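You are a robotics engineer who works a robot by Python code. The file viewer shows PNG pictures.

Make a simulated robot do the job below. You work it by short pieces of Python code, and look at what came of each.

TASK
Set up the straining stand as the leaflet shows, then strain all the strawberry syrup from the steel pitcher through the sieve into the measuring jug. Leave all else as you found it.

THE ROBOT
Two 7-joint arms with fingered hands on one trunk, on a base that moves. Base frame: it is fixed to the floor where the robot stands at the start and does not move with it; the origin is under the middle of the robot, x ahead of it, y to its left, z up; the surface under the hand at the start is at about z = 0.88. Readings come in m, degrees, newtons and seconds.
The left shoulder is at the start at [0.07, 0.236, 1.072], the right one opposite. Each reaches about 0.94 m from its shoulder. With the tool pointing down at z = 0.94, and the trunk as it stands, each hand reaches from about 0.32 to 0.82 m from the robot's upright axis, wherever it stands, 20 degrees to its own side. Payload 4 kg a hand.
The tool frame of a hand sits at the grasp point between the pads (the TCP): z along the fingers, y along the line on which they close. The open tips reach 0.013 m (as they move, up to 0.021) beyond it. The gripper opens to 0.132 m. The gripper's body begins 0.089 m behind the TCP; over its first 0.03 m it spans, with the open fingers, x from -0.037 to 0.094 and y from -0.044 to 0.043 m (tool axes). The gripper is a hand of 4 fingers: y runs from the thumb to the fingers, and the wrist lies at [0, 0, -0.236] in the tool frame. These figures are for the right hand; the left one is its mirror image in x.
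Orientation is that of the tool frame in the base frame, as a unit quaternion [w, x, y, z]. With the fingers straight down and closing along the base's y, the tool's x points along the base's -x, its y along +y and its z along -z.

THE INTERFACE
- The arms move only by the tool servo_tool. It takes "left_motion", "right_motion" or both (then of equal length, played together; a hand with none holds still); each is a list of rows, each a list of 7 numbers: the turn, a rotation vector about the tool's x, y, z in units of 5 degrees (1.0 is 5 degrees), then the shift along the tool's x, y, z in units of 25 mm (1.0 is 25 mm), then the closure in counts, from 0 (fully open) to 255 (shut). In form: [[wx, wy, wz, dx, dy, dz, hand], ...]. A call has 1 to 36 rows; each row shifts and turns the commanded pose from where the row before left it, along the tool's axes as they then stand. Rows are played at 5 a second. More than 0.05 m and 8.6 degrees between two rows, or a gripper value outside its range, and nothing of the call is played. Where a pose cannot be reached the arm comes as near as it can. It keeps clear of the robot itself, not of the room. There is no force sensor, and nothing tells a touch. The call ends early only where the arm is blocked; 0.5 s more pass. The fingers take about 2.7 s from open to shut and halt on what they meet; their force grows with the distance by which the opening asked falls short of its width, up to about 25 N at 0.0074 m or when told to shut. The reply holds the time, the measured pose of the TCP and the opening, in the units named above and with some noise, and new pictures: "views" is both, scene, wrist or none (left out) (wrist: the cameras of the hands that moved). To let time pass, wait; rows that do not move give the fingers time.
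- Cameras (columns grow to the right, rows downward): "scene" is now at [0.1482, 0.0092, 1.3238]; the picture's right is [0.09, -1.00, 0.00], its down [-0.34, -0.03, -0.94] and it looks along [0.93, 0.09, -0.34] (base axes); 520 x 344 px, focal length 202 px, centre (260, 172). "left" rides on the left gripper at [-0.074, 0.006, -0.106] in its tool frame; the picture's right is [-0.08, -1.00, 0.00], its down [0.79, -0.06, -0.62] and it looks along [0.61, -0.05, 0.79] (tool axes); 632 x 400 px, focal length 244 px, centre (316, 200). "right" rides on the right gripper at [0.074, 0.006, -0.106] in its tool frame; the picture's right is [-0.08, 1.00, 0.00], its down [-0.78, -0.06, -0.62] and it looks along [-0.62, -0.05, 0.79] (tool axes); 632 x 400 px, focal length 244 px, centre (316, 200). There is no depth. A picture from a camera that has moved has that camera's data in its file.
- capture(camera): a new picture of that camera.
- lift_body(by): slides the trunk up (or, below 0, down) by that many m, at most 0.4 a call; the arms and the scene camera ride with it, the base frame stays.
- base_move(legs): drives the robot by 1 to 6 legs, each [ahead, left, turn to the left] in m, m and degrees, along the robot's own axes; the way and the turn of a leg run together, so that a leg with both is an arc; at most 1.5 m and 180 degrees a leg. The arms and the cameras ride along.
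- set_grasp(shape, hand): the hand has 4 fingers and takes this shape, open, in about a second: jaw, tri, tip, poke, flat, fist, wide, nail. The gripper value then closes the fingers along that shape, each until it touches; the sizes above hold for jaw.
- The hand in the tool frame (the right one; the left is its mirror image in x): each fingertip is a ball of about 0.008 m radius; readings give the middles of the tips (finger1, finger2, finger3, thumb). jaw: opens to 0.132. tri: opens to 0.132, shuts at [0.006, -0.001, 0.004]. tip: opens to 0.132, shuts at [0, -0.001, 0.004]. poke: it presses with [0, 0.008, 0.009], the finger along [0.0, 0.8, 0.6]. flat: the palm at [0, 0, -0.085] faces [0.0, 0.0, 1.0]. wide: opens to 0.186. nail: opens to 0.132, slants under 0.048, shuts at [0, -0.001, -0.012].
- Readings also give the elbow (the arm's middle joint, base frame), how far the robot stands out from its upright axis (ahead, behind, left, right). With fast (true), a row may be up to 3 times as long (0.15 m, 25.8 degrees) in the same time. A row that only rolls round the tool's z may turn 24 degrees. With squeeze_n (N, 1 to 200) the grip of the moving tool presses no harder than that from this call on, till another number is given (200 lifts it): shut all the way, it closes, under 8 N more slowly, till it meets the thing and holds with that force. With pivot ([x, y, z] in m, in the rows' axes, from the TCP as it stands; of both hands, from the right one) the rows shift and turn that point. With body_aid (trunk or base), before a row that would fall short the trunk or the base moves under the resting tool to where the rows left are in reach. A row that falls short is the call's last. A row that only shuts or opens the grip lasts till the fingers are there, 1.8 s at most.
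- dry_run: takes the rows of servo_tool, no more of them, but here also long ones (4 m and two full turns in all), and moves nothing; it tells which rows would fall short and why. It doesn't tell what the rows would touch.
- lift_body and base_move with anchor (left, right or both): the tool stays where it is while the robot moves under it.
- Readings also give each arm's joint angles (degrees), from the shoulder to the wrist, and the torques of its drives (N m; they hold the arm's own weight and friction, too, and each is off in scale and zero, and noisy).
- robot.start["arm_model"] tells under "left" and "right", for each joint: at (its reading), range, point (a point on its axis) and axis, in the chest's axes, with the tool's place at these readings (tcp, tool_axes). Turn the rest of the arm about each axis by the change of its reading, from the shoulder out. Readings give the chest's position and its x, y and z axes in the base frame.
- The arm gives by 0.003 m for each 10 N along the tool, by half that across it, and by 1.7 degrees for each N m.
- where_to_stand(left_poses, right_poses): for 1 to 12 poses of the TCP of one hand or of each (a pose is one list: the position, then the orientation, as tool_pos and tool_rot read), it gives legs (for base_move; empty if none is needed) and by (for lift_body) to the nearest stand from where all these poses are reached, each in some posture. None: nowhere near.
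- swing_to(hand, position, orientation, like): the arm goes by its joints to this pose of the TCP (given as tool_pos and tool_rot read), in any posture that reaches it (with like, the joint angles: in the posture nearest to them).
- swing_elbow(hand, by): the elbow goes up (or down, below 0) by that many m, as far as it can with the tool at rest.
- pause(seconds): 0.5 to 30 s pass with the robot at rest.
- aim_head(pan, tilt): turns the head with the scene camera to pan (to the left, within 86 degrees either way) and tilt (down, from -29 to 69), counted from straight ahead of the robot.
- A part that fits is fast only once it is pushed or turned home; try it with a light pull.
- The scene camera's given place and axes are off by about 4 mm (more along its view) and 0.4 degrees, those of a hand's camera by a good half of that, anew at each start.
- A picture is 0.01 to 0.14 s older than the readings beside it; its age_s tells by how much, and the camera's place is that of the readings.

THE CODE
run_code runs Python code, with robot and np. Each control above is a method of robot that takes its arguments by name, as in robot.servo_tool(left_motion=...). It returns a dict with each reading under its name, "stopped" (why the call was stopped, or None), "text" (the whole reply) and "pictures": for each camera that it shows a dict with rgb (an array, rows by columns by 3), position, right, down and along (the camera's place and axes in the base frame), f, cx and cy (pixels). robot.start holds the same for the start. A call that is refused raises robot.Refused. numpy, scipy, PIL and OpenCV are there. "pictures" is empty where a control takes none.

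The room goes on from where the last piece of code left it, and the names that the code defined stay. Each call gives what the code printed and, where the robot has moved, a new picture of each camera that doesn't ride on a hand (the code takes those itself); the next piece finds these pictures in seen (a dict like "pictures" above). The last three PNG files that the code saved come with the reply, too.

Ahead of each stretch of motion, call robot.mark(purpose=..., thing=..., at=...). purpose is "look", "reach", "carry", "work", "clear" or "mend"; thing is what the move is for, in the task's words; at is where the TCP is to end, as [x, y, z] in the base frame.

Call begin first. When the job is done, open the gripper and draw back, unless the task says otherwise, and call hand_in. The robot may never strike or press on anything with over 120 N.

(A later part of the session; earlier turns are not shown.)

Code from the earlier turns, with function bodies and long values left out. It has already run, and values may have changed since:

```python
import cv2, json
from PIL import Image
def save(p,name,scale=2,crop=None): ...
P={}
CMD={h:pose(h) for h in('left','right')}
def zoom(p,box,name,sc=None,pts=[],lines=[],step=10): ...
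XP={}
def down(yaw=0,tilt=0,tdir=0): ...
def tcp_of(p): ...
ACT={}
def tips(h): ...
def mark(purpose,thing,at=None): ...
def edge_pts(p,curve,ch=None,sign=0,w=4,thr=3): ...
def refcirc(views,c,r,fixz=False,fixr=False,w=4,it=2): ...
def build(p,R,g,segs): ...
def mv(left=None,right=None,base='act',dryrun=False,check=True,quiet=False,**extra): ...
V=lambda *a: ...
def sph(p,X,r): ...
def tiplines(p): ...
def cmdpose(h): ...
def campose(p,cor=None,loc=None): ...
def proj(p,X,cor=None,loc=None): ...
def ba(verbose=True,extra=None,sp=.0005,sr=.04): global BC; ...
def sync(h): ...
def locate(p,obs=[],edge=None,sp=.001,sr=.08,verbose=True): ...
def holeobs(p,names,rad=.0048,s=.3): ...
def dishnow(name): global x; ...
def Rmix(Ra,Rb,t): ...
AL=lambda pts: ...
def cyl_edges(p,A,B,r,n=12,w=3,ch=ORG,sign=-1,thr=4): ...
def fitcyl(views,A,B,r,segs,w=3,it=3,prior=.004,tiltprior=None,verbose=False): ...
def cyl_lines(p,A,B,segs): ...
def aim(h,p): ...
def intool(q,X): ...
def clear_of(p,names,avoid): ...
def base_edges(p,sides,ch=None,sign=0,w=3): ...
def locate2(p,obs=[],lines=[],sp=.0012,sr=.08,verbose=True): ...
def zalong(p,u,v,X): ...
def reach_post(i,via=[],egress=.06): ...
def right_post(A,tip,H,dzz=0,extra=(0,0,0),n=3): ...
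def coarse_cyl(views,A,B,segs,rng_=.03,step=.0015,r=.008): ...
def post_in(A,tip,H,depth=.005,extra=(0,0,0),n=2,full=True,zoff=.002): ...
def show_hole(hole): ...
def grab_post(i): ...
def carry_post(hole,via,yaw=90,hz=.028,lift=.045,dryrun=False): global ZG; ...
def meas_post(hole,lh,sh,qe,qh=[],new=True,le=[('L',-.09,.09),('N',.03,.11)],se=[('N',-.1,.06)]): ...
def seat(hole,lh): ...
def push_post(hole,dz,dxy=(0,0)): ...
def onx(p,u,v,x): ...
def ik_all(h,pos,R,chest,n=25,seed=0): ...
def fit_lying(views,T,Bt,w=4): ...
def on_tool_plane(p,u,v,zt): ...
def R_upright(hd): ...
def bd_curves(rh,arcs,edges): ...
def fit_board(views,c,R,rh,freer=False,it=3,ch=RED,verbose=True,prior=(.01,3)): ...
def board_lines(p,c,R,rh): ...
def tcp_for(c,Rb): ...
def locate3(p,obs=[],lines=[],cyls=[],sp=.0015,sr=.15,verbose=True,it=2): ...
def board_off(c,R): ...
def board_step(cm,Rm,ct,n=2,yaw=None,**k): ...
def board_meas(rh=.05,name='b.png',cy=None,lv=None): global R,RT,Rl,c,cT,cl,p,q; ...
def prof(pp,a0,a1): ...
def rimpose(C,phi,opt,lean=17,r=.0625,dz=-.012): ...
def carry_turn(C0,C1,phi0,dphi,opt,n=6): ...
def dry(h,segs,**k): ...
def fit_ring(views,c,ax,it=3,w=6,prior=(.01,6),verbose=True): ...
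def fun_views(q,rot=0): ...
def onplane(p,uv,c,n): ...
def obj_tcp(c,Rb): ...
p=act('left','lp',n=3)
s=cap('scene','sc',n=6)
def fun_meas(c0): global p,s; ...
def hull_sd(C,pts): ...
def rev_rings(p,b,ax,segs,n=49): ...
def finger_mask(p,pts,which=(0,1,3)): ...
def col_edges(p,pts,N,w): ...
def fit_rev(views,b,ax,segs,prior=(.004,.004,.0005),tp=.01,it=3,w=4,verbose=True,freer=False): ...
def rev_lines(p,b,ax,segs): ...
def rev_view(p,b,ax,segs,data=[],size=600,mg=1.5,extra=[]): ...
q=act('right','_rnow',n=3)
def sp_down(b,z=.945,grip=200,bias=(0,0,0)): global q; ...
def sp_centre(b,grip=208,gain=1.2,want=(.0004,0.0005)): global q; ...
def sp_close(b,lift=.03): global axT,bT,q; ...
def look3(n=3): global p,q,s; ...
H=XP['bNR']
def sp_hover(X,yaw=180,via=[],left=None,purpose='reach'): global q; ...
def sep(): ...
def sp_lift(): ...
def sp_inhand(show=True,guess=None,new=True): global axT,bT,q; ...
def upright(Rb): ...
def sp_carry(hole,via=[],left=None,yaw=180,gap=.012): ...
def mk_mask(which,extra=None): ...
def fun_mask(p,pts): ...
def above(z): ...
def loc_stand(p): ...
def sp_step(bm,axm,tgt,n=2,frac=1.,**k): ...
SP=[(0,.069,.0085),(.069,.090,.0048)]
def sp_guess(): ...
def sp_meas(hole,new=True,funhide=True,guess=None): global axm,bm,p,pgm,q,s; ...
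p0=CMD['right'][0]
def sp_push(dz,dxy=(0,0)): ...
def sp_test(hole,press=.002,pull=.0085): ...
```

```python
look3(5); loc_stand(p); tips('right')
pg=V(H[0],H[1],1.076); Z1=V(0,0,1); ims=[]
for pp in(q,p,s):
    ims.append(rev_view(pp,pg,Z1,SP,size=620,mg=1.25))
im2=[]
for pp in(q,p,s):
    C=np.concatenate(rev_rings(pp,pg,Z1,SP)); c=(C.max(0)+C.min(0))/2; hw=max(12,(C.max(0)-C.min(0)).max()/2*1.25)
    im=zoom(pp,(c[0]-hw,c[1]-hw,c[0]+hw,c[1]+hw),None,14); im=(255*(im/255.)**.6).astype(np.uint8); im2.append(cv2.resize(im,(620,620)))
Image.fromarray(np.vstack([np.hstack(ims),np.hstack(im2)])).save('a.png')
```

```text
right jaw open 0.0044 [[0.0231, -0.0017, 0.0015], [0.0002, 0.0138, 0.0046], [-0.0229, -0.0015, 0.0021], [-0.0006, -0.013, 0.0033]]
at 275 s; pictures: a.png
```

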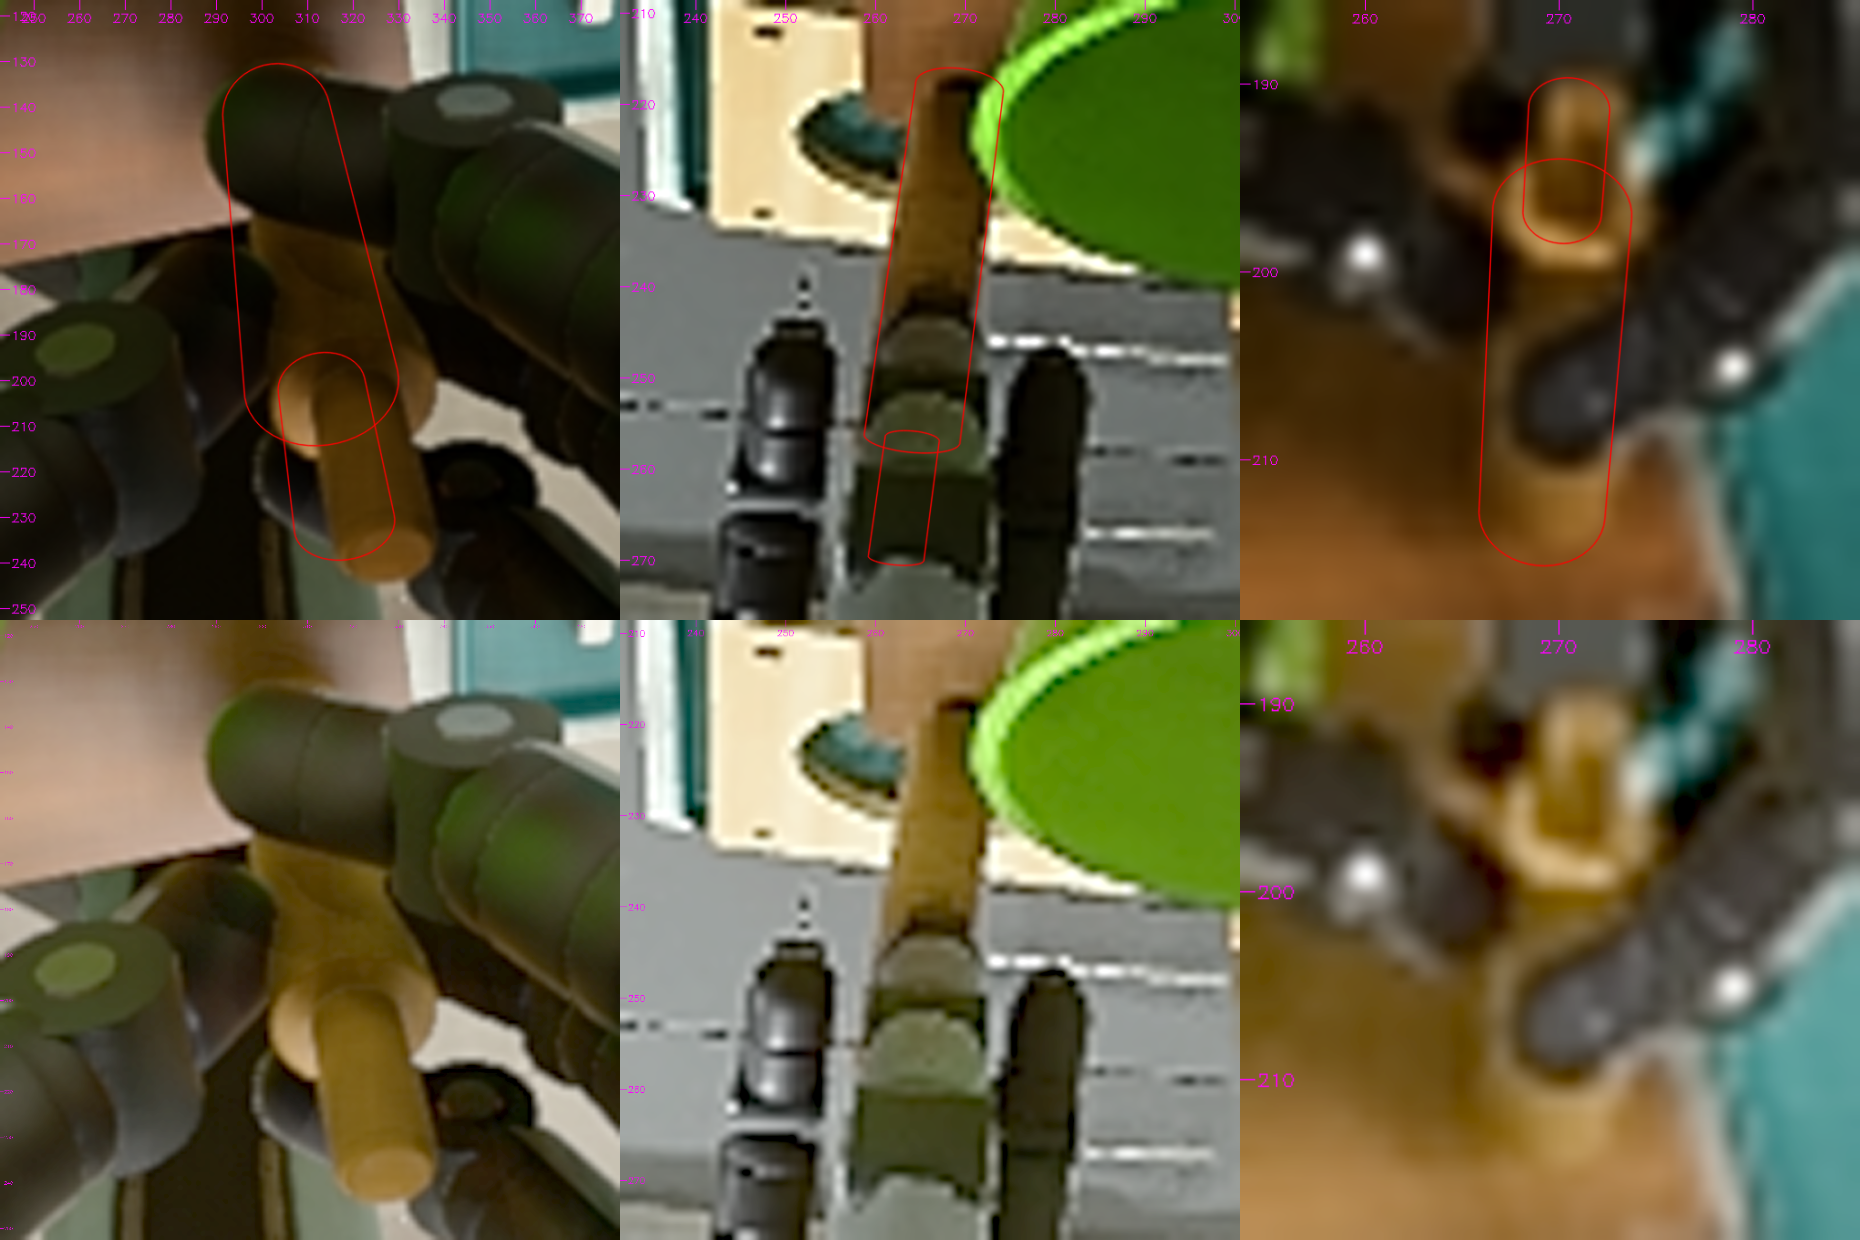

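```python
p0=CMD['right'][0]; mark('work','short post',[H[0],H[1],1.133])
mv(right=[([(p0+[-.0005,.0015,-.004],),(p0+[-.0005,.0015,-.0115],)],dict(n=4,ease=False)),255,255],base='cmd')
def sp_seat(hole):
    H=XP[hole]; look3(4); loc_stand(p); tips('right')
    pg=V(H[0],H[1],1.076); Z1=V(0,0,1); ims=[rev_view(pp,pg,Z1,SP,size=620,mg=1.25) for pp in(q,p,s)]; im2=[]
    for pp in(q,p,s):
        C=np.concatenate(rev_rings(pp,pg,Z1,SP)); c=(C.max(0)+C.min(0))/2; hw=max(12,(C.max(0)-C.min(0)).max()/2*1.25)
        im=zoom(pp,(c[0]-hw,c[1]-hw,c[0]+hw,c[1]+hw),None,14); im=(255*(im/255.)**.6).astype(np.uint8); im2.append(cv2.resize(im,(620,620)))
    Image.fromarray(np.vstack([np.hstack(ims),np.hstack(im2)])).save('a.png')
sp_seat('bNR')
```

```text
right 6 rows t=276.5 at [0.4834 0.048  1.127 ] err [ 0.4 -1.  -0.3] mm [-0.08 -0.26  0.14] open 0.0043
   q [132.1, 15.9, -114.7, 118.4, -67.1, 31.6, -82.1] tq [16.12, 1.13, 6.56, -5.47, 0.09, 0.04, 0.15] elbow [0.3955, -0.1822, 1.5365]
right jaw open 0.0043 [[0.0231, -0.0017, 0.0015], [0.0002, 0.0138, 0.0046], [-0.0229, -0.0015, 0.0021], [-0.0004, -0.0118, 0.0033]]
at 277 s; pictures: scene, a.png
```

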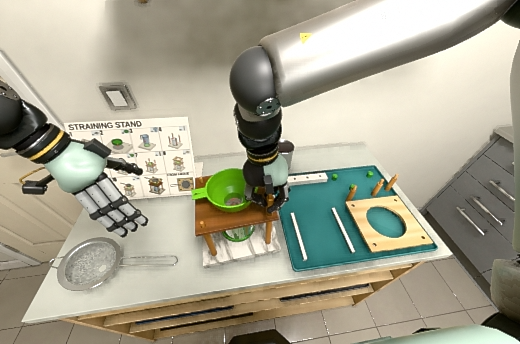

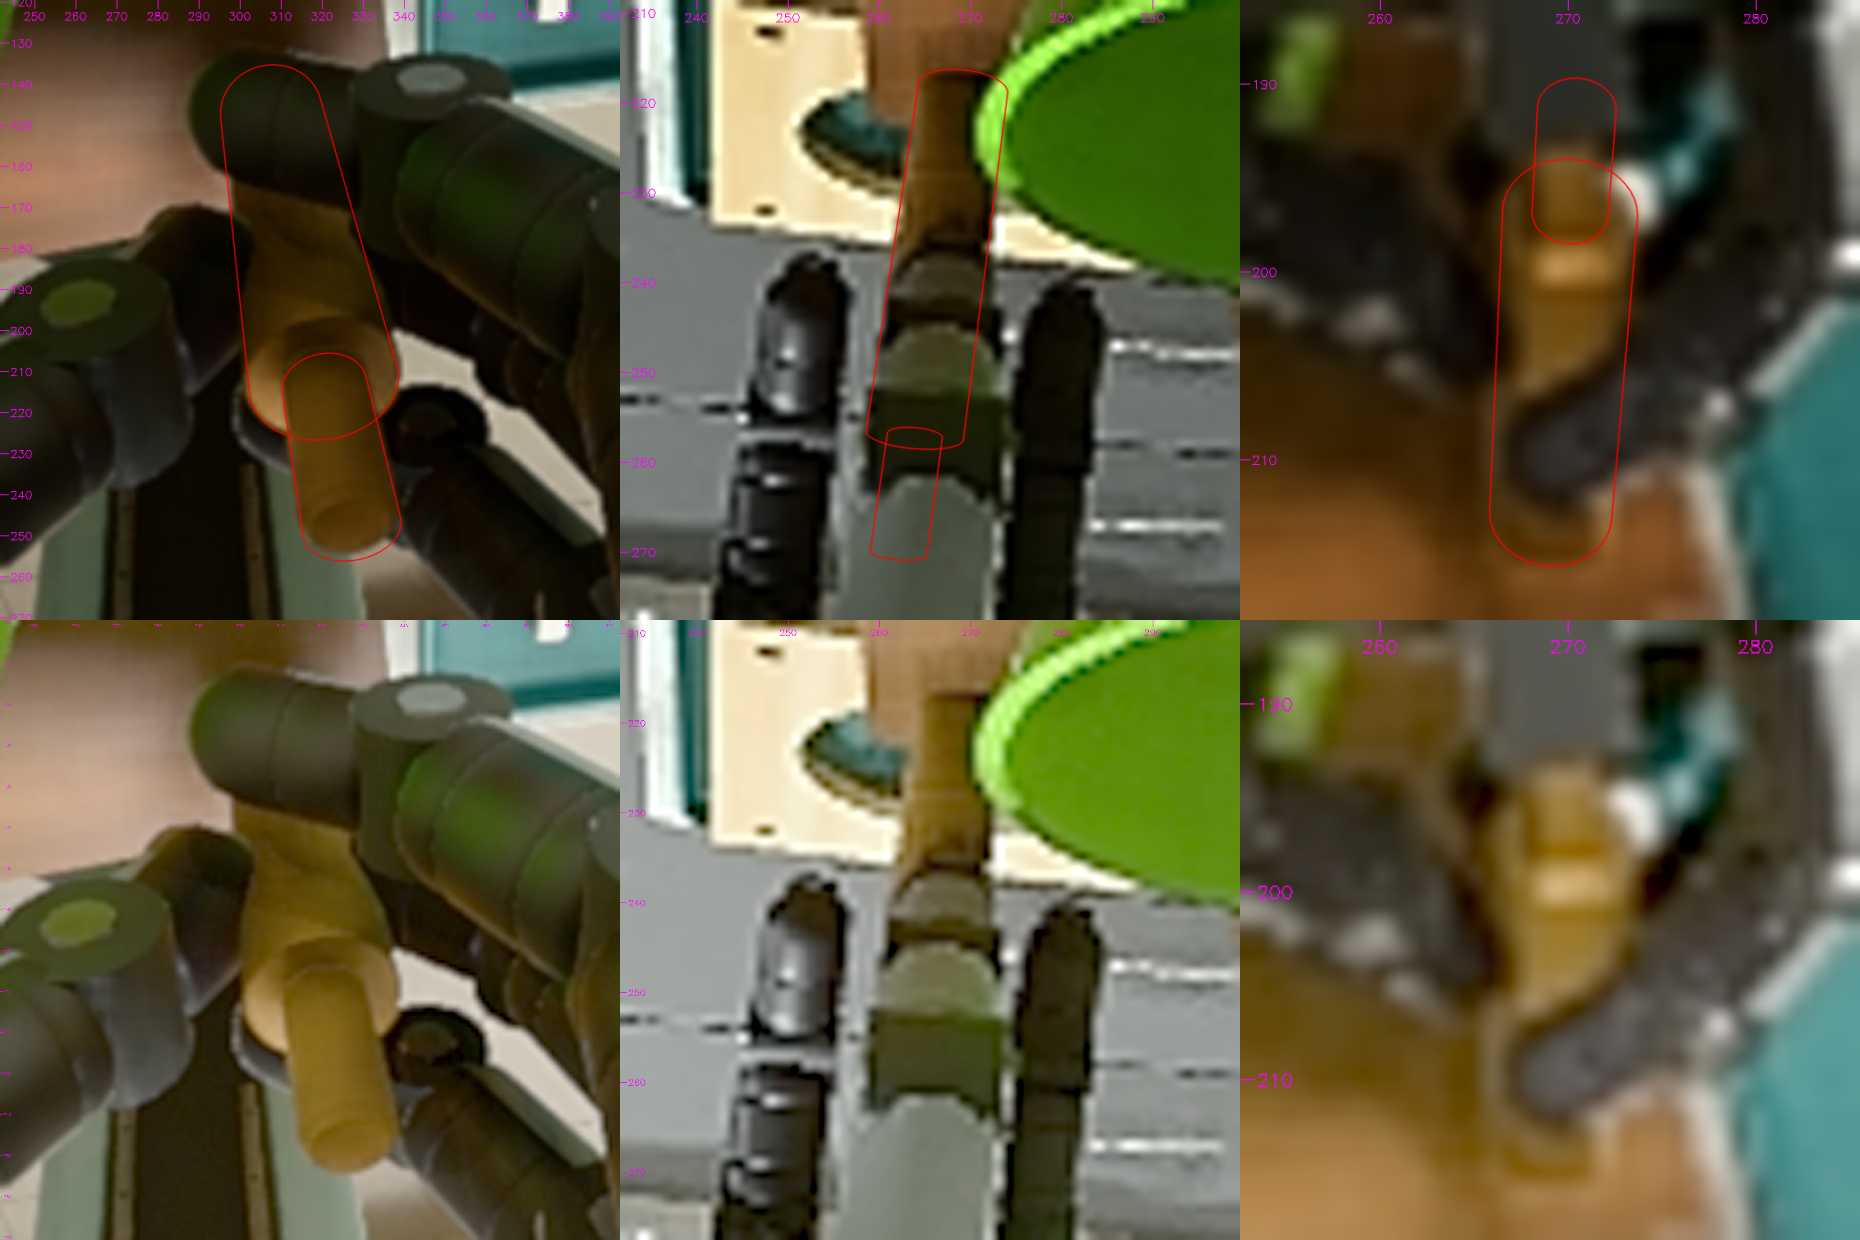

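```python
p0=CMD['right'][0]
mv(right=[([(p0+[0,0,.008],)],dict(n=2,ease=False))],base='cmd')
sp_seat('bNR')
```

```text
right 2 rows t=277.2 at [0.4826 0.0473 1.1347] err [-0.4 -1.6 -0.7] mm [-0.05 -0.19  0.08] open 0.0044
   q [132.8, 16.2, -114.2, 118.4, -67.6, 32.5, -82.3] tq [16.96, 1.53, 6.84, -6.35, -0.07, 0.03, 0.02] elbow [0.3923, -0.1861, 1.5419]
right jaw open 0.0044 [[0.0231, -0.0017, 0.0015], [0.0003, 0.012, 0.0043], [-0.0229, -0.0015, 0.0021], [0.0003, -0.0111, 0.003]]
at 277 s; pictures: scene, a.png
```

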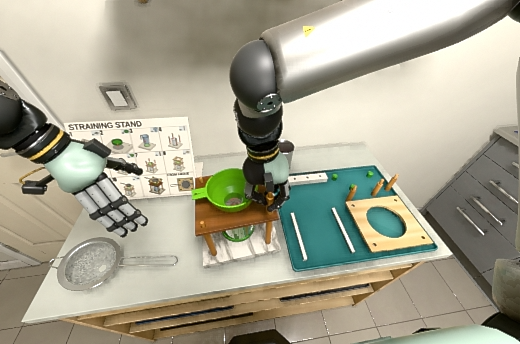

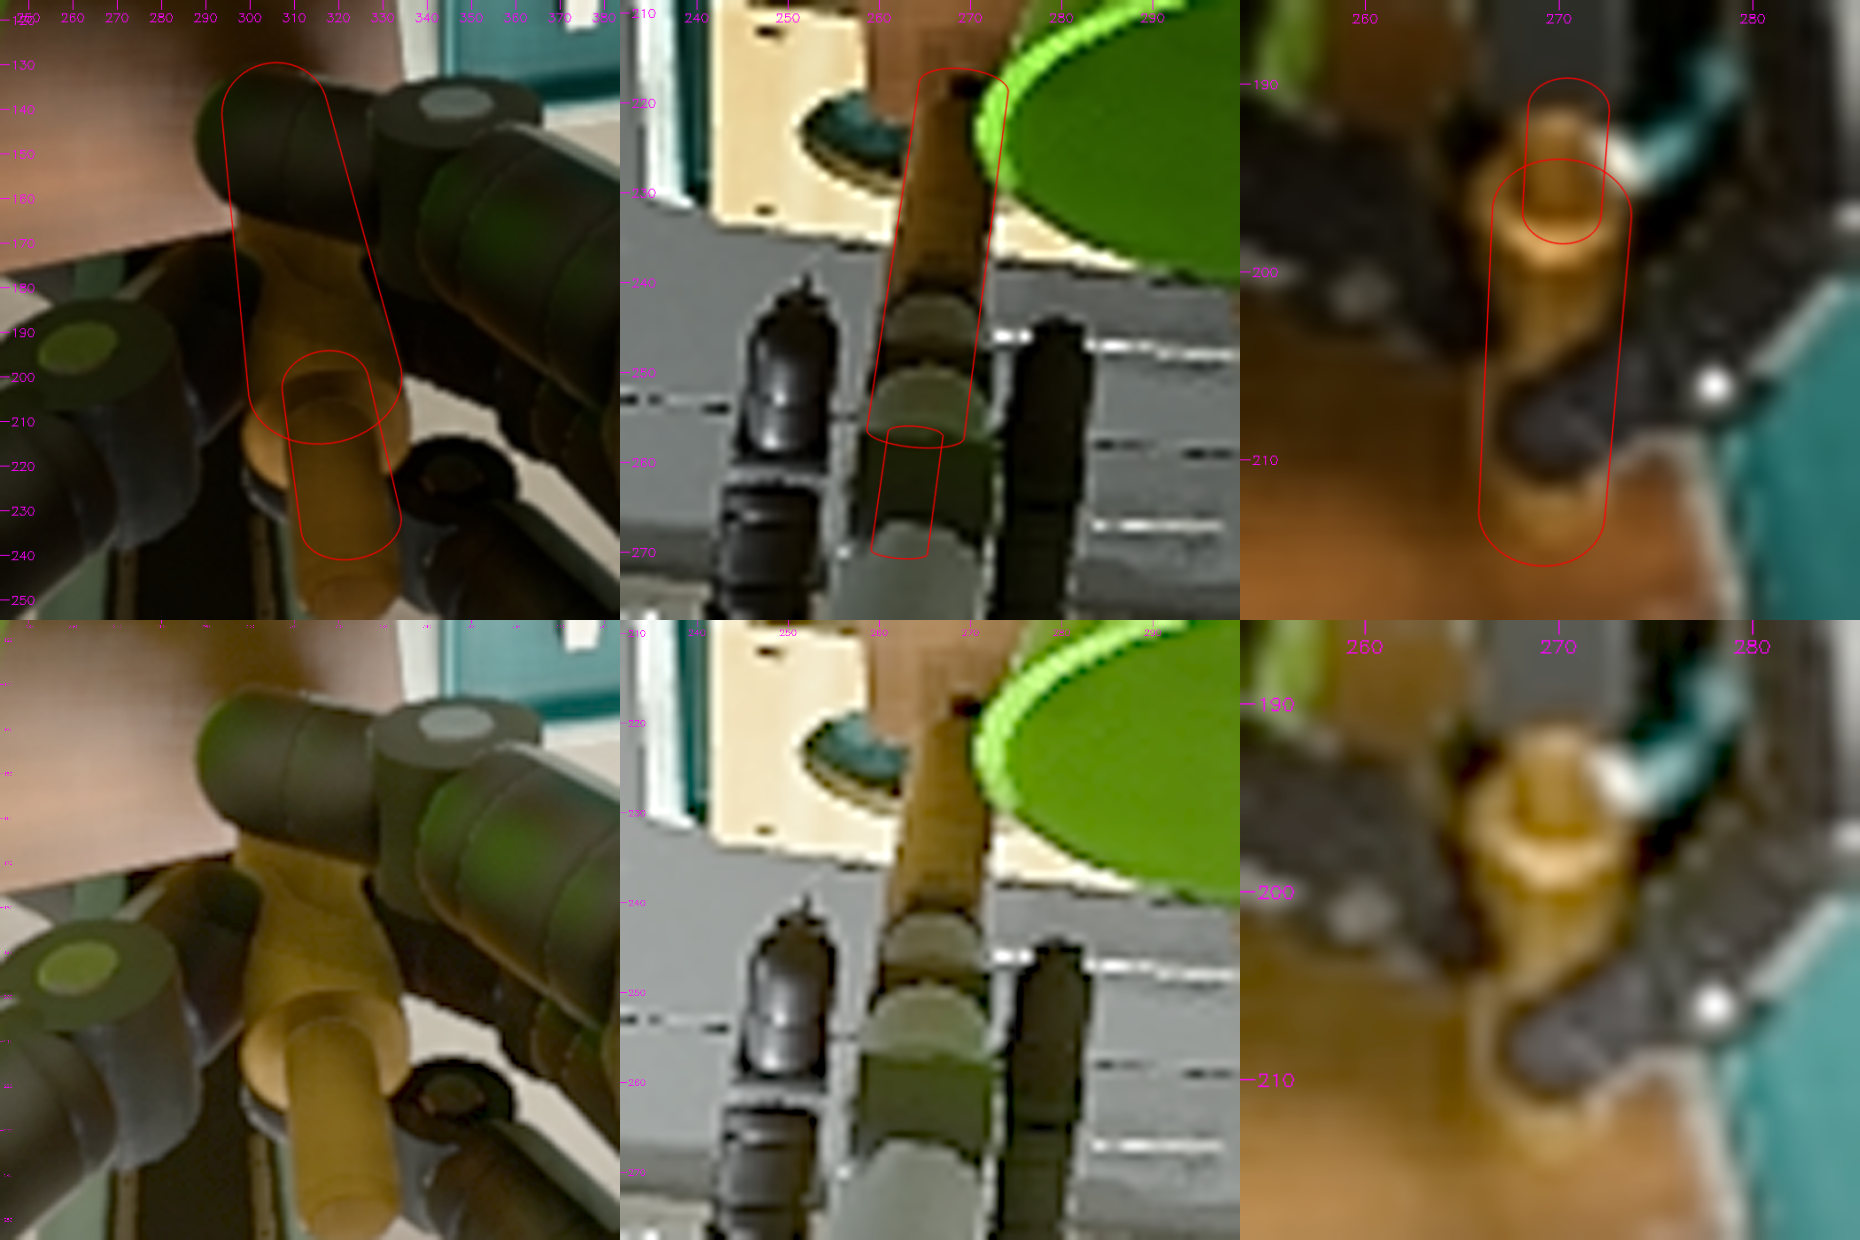

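```python
def leaf_rect(pp):
    # leaflet plane from its corners in the base frame
    return None
pp=P['leaf']; print(pp['rgb'].shape, pp.get('cam'))
save(pp,'a.png',3)
```

```text
(400, 632, 3) left
at 277 s; pictures: a.png
```

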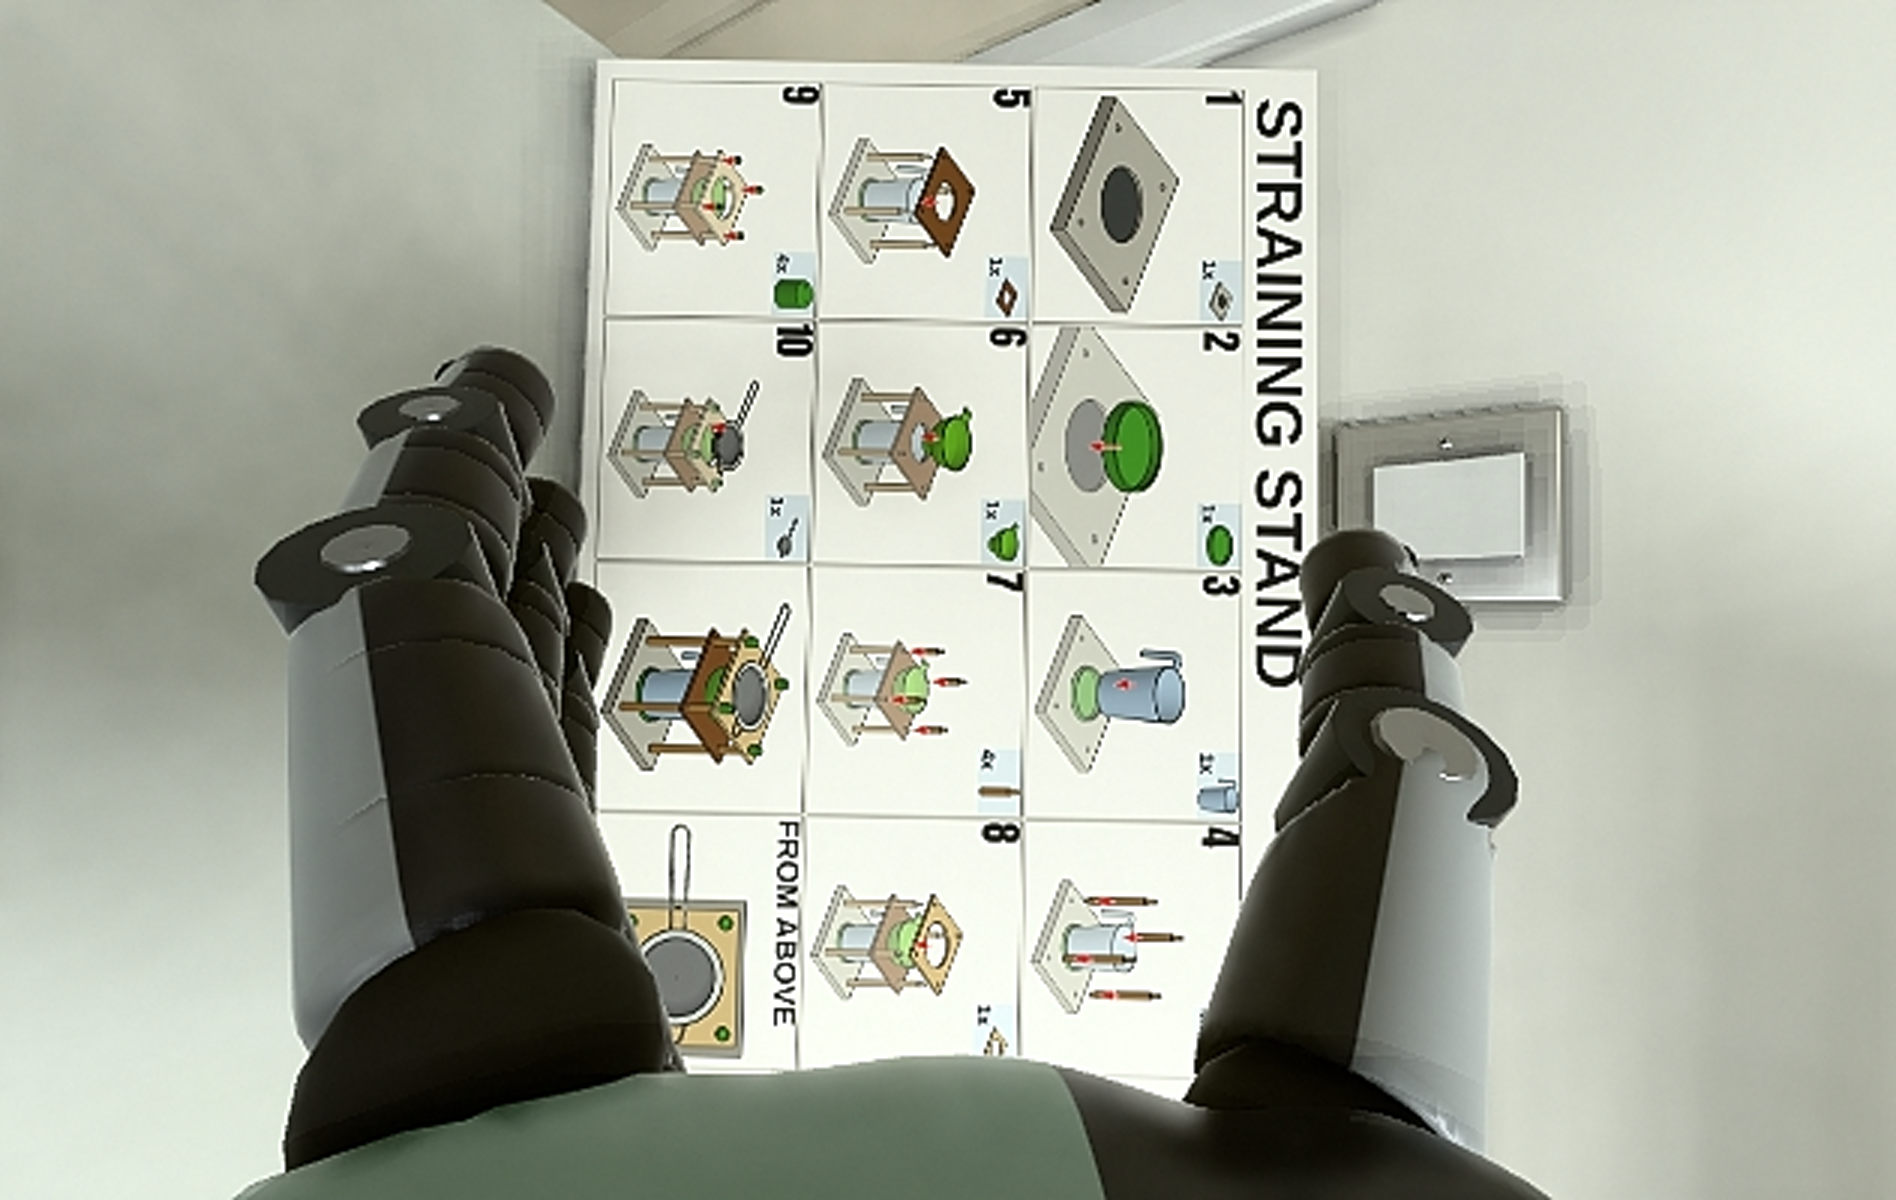

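```python
p0,R0_=CMD['right']
g=V(H[0]+.0012,H[1]-.0005,1.162)
mark('mend','short post',g)
mv(right=[([(p0+[0,0,-.003],)],dict(n=1)),200,([(g+[0,.0012,.001],down(180),205)],dict(n=3))],base='cmd',squeeze_n=200)
look3(); loc_stand(p); tips('right')
def sp_stand(hole,b0=None,show=True,tp=1.5):
    """a short post standing on the stand, in the right and left cameras separately"""
    H=XP[hole]; b0=V(H[0],H[1],1.076) if b0 is None else b0
    bq,aq,dq=fit_rev([(q,finger_mask)],b0,V(0,0,1),SP,w=7,it=4,tp=tp,prior=(.002,.002,.0007))
    print(' peg base in tool',(intool(q,bq+aq*.075)*1000).round(1))
    if show: Image.fromarray(np.hstack([rev_view(q,bq,aq,SP,dq,620,1.25)]+[rev_view(pp,b0,V(0,0,1),SP,size=620,mg=1.25) for pp in(p,s)])).save('a.png')
    return bq,aq
bq,aq=sp_stand('bNR')
```

```text
right 5 rows t=279.7 at [0.4849 0.0438 1.1627] err [ 1.1 -2.4 -0.3] mm [-0.32 -0.15  0.2 ] open 0.0262
   q [135.0, 23.0, -112.0, 120.4, -66.4, 33.6, -83.9] tq [16.07, 0.18, 7.0, -6.92, 0.03, 0.07, 0.06] elbow [0.3749, -0.2231, 1.5436]
right jaw open 0.0262 [[0.0229, 0.0205, 0.0049], [0.0004, 0.0214, 0.0049], [-0.0219, 0.02, 0.0033], [-0.0004, -0.0201, 0.004]]
rev b [0.4843 0.043  1.076 ] tilt [ 0.72 -0.04] sd [0.38 0.14 0.7 ] [0.11 0.25] bias [0.58] n [119] rms 0.47
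 peg base in tool [ 0.3  0.8 11.7]
at 280 s; pictures: scene, a.png
```

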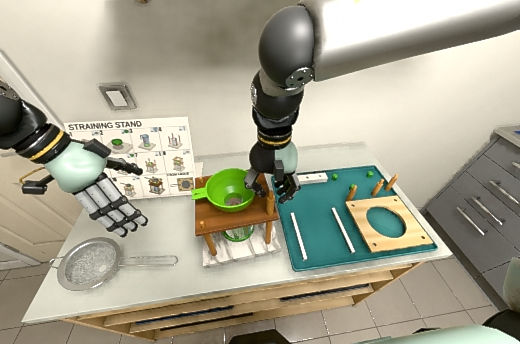

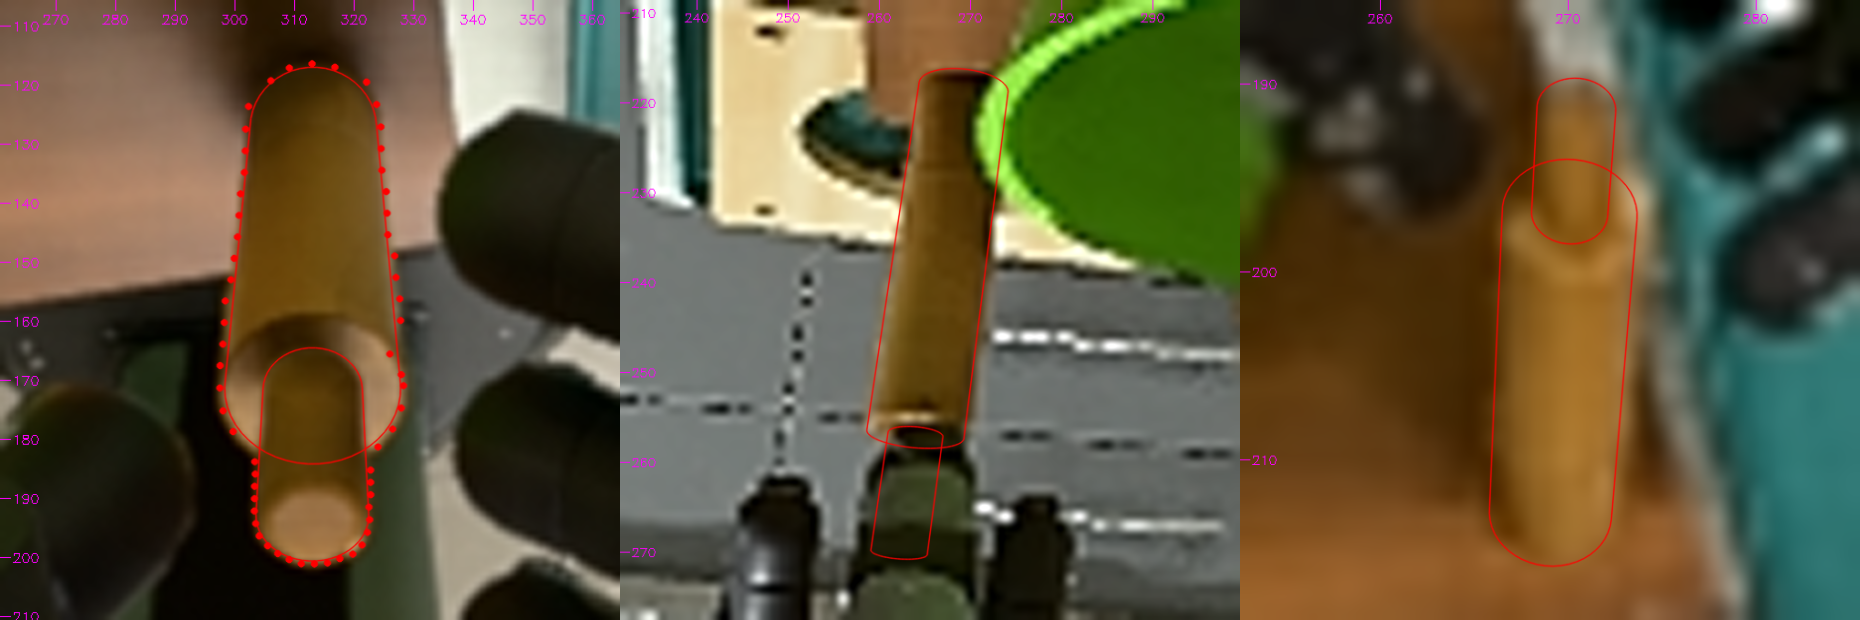

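```python
SP=[(0,.0675,.0088),(.0675,.0895,.005)]
p0=CMD['right'][0]; mark('work','short post',[H[0],H[1],1.153])
mv(right=[([(p0+[0,-.0005,-.005],None,225)],dict(n=1)),255,255],base='cmd',squeeze_n=12); tips('right')
p0=CMD['right'][0]
mv(right=[([(p0+[0,0,-.011],)],dict(n=4,ease=False)),255,255],base='cmd')
sp_seat('bNR')
```

```text
right 3 rows t=281.4 at [0.4838 0.0448 1.1593] err [ 0.  -0.9  1.3] mm [-0.26 -0.02  0.09] open 0.0011
   q [134.4, 23.0, -112.2, 120.6, -66.3, 32.9, -83.7] tq [16.52, 0.16, 7.19, -6.52, 0.06, 0.04, 0.09] elbow [0.3789, -0.2257, 1.5373]
right jaw open 0.0011 [[0.0231, 0.0, 0.0037], [0.0003, 0.0133, 0.0065], [-0.0225, 0.0038, 0.0034], [0.0, -0.0097, 0.003]]
right 6 rows t=282.7 at [0.4842 0.0443 1.1545] err [ 0.4 -1.4  7.5] mm [-0.57 -0.42  0.17] open 0.0021
   q [134.8, 22.6, -113.1, 120.6, -65.4, 32.5, -83.4] tq [8.85, -1.38, 1.43, -1.58, 0.27, 0.18, 0.04] elbow [0.3803, -0.2215, 1.5417]
right jaw open 0.0021 [[0.0234, -0.0016, 0.0028], [-0.0001, 0.0135, 0.0045], [-0.0225, 0.0038, 0.0034], [-0.0002, -0.0082, 0.0023]]
at 283 s; pictures: scene, a.png
```

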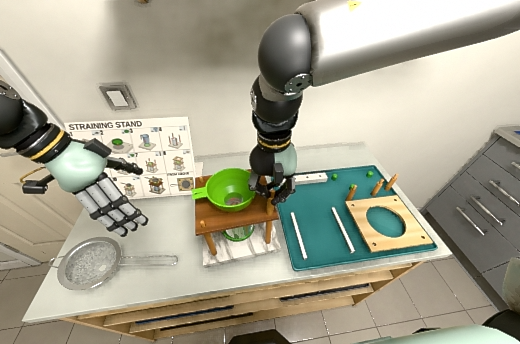

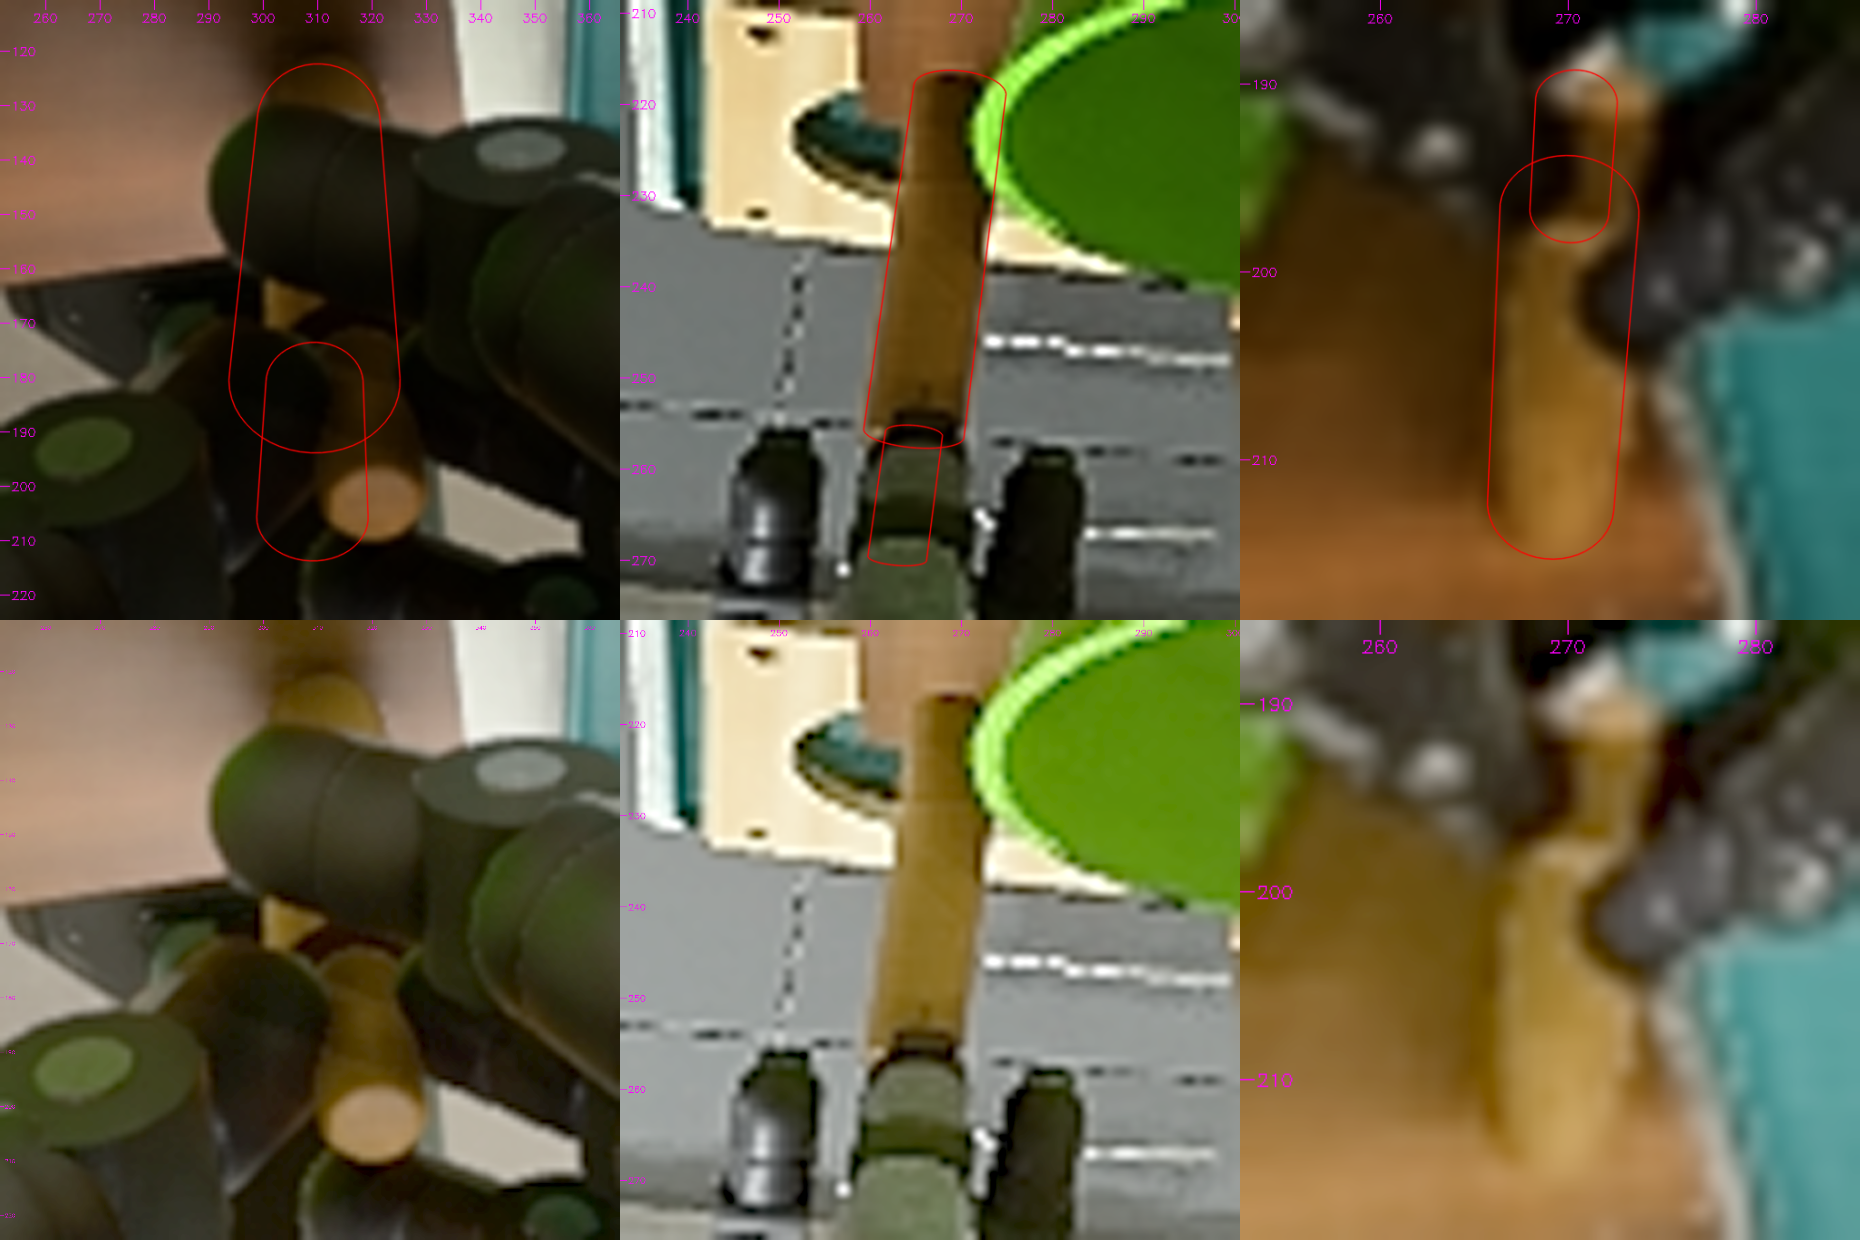

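```python
p0=CMD['right'][0]
mv(right=[([(p0+[0,.003,0],)],dict(n=1)),255,([(p0+[0,.003,.0135],)],dict(n=3,ease=False))],base='cmd')
sp_seat('bNR')
```

```text
right 5 rows t=284.3 at [0.4825 0.0462 1.1601] err [-1.3 -2.5 -0.4] mm [-0.42 -0.11  0.21] open 0.0
   q [135.2, 22.5, -112.4, 120.4, -65.8, 33.6, -83.3] tq [16.05, 0.24, 7.28, -7.06, 0.18, 0.02, 0.01] elbow [0.3783, -0.221, 1.5435]
right jaw open 0.0 [[0.0234, -0.0016, 0.0028], [0.0001, 0.0127, 0.0058], [-0.0232, 0.002, 0.0019], [0.0002, -0.0056, 0.0017]]
at 284 s; pictures: scene, a.png
```

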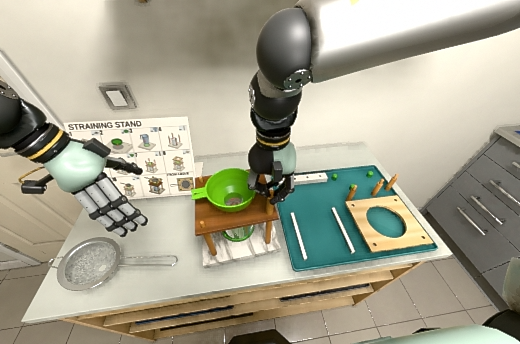

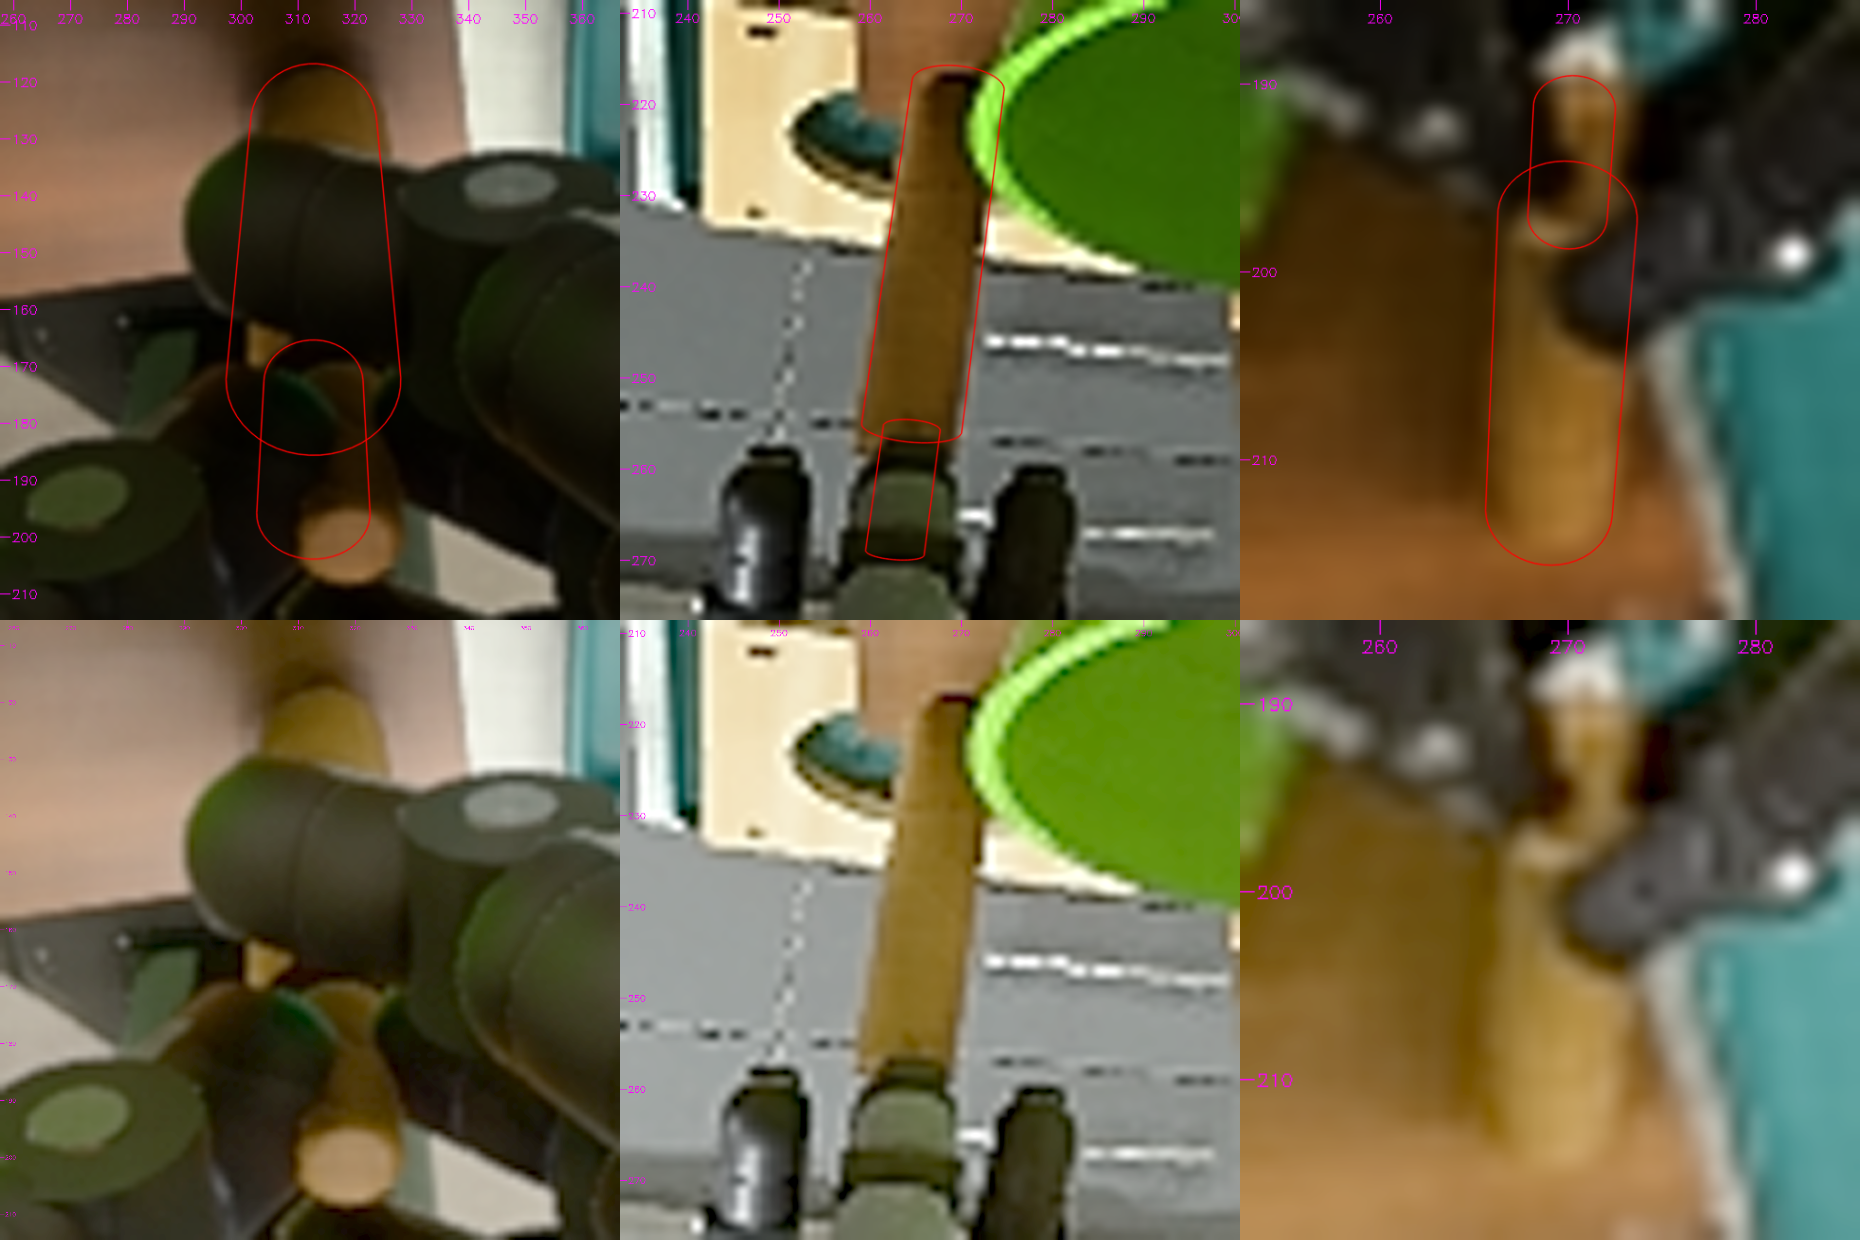

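```python
p0=CMD['right'][0]; mark('work','short post',[H[0],H[1],1.153])
mv(right=[([(p0+[.0008,.002,-.005],),(p0+[.0008,.002,-.0185],)],dict(n=5,ease=False)),255,255],base='cmd')
sp_seat('bNR')
```

```text
right 7 rows t=285.8 at [0.4842 0.0485 1.1548] err [-0.4 -2.1 12.8] mm [-0.84 -0.44 -0.1 ] open 0.0015
   q [134.2, 21.6, -112.7, 119.8, -65.9, 32.5, -83.1] tq [5.8, -2.18, 0.26, -0.86, 1.07, -0.37, 0.09] elbow [0.3817, -0.2169, 1.5407]
right jaw open 0.0015 [[0.0234, -0.0016, 0.0028], [0.0001, 0.0133, 0.0048], [-0.0232, 0.002, 0.0019], [-0.0002, -0.005, 0.0014]]
at 286 s; pictures: scene, a.png
```

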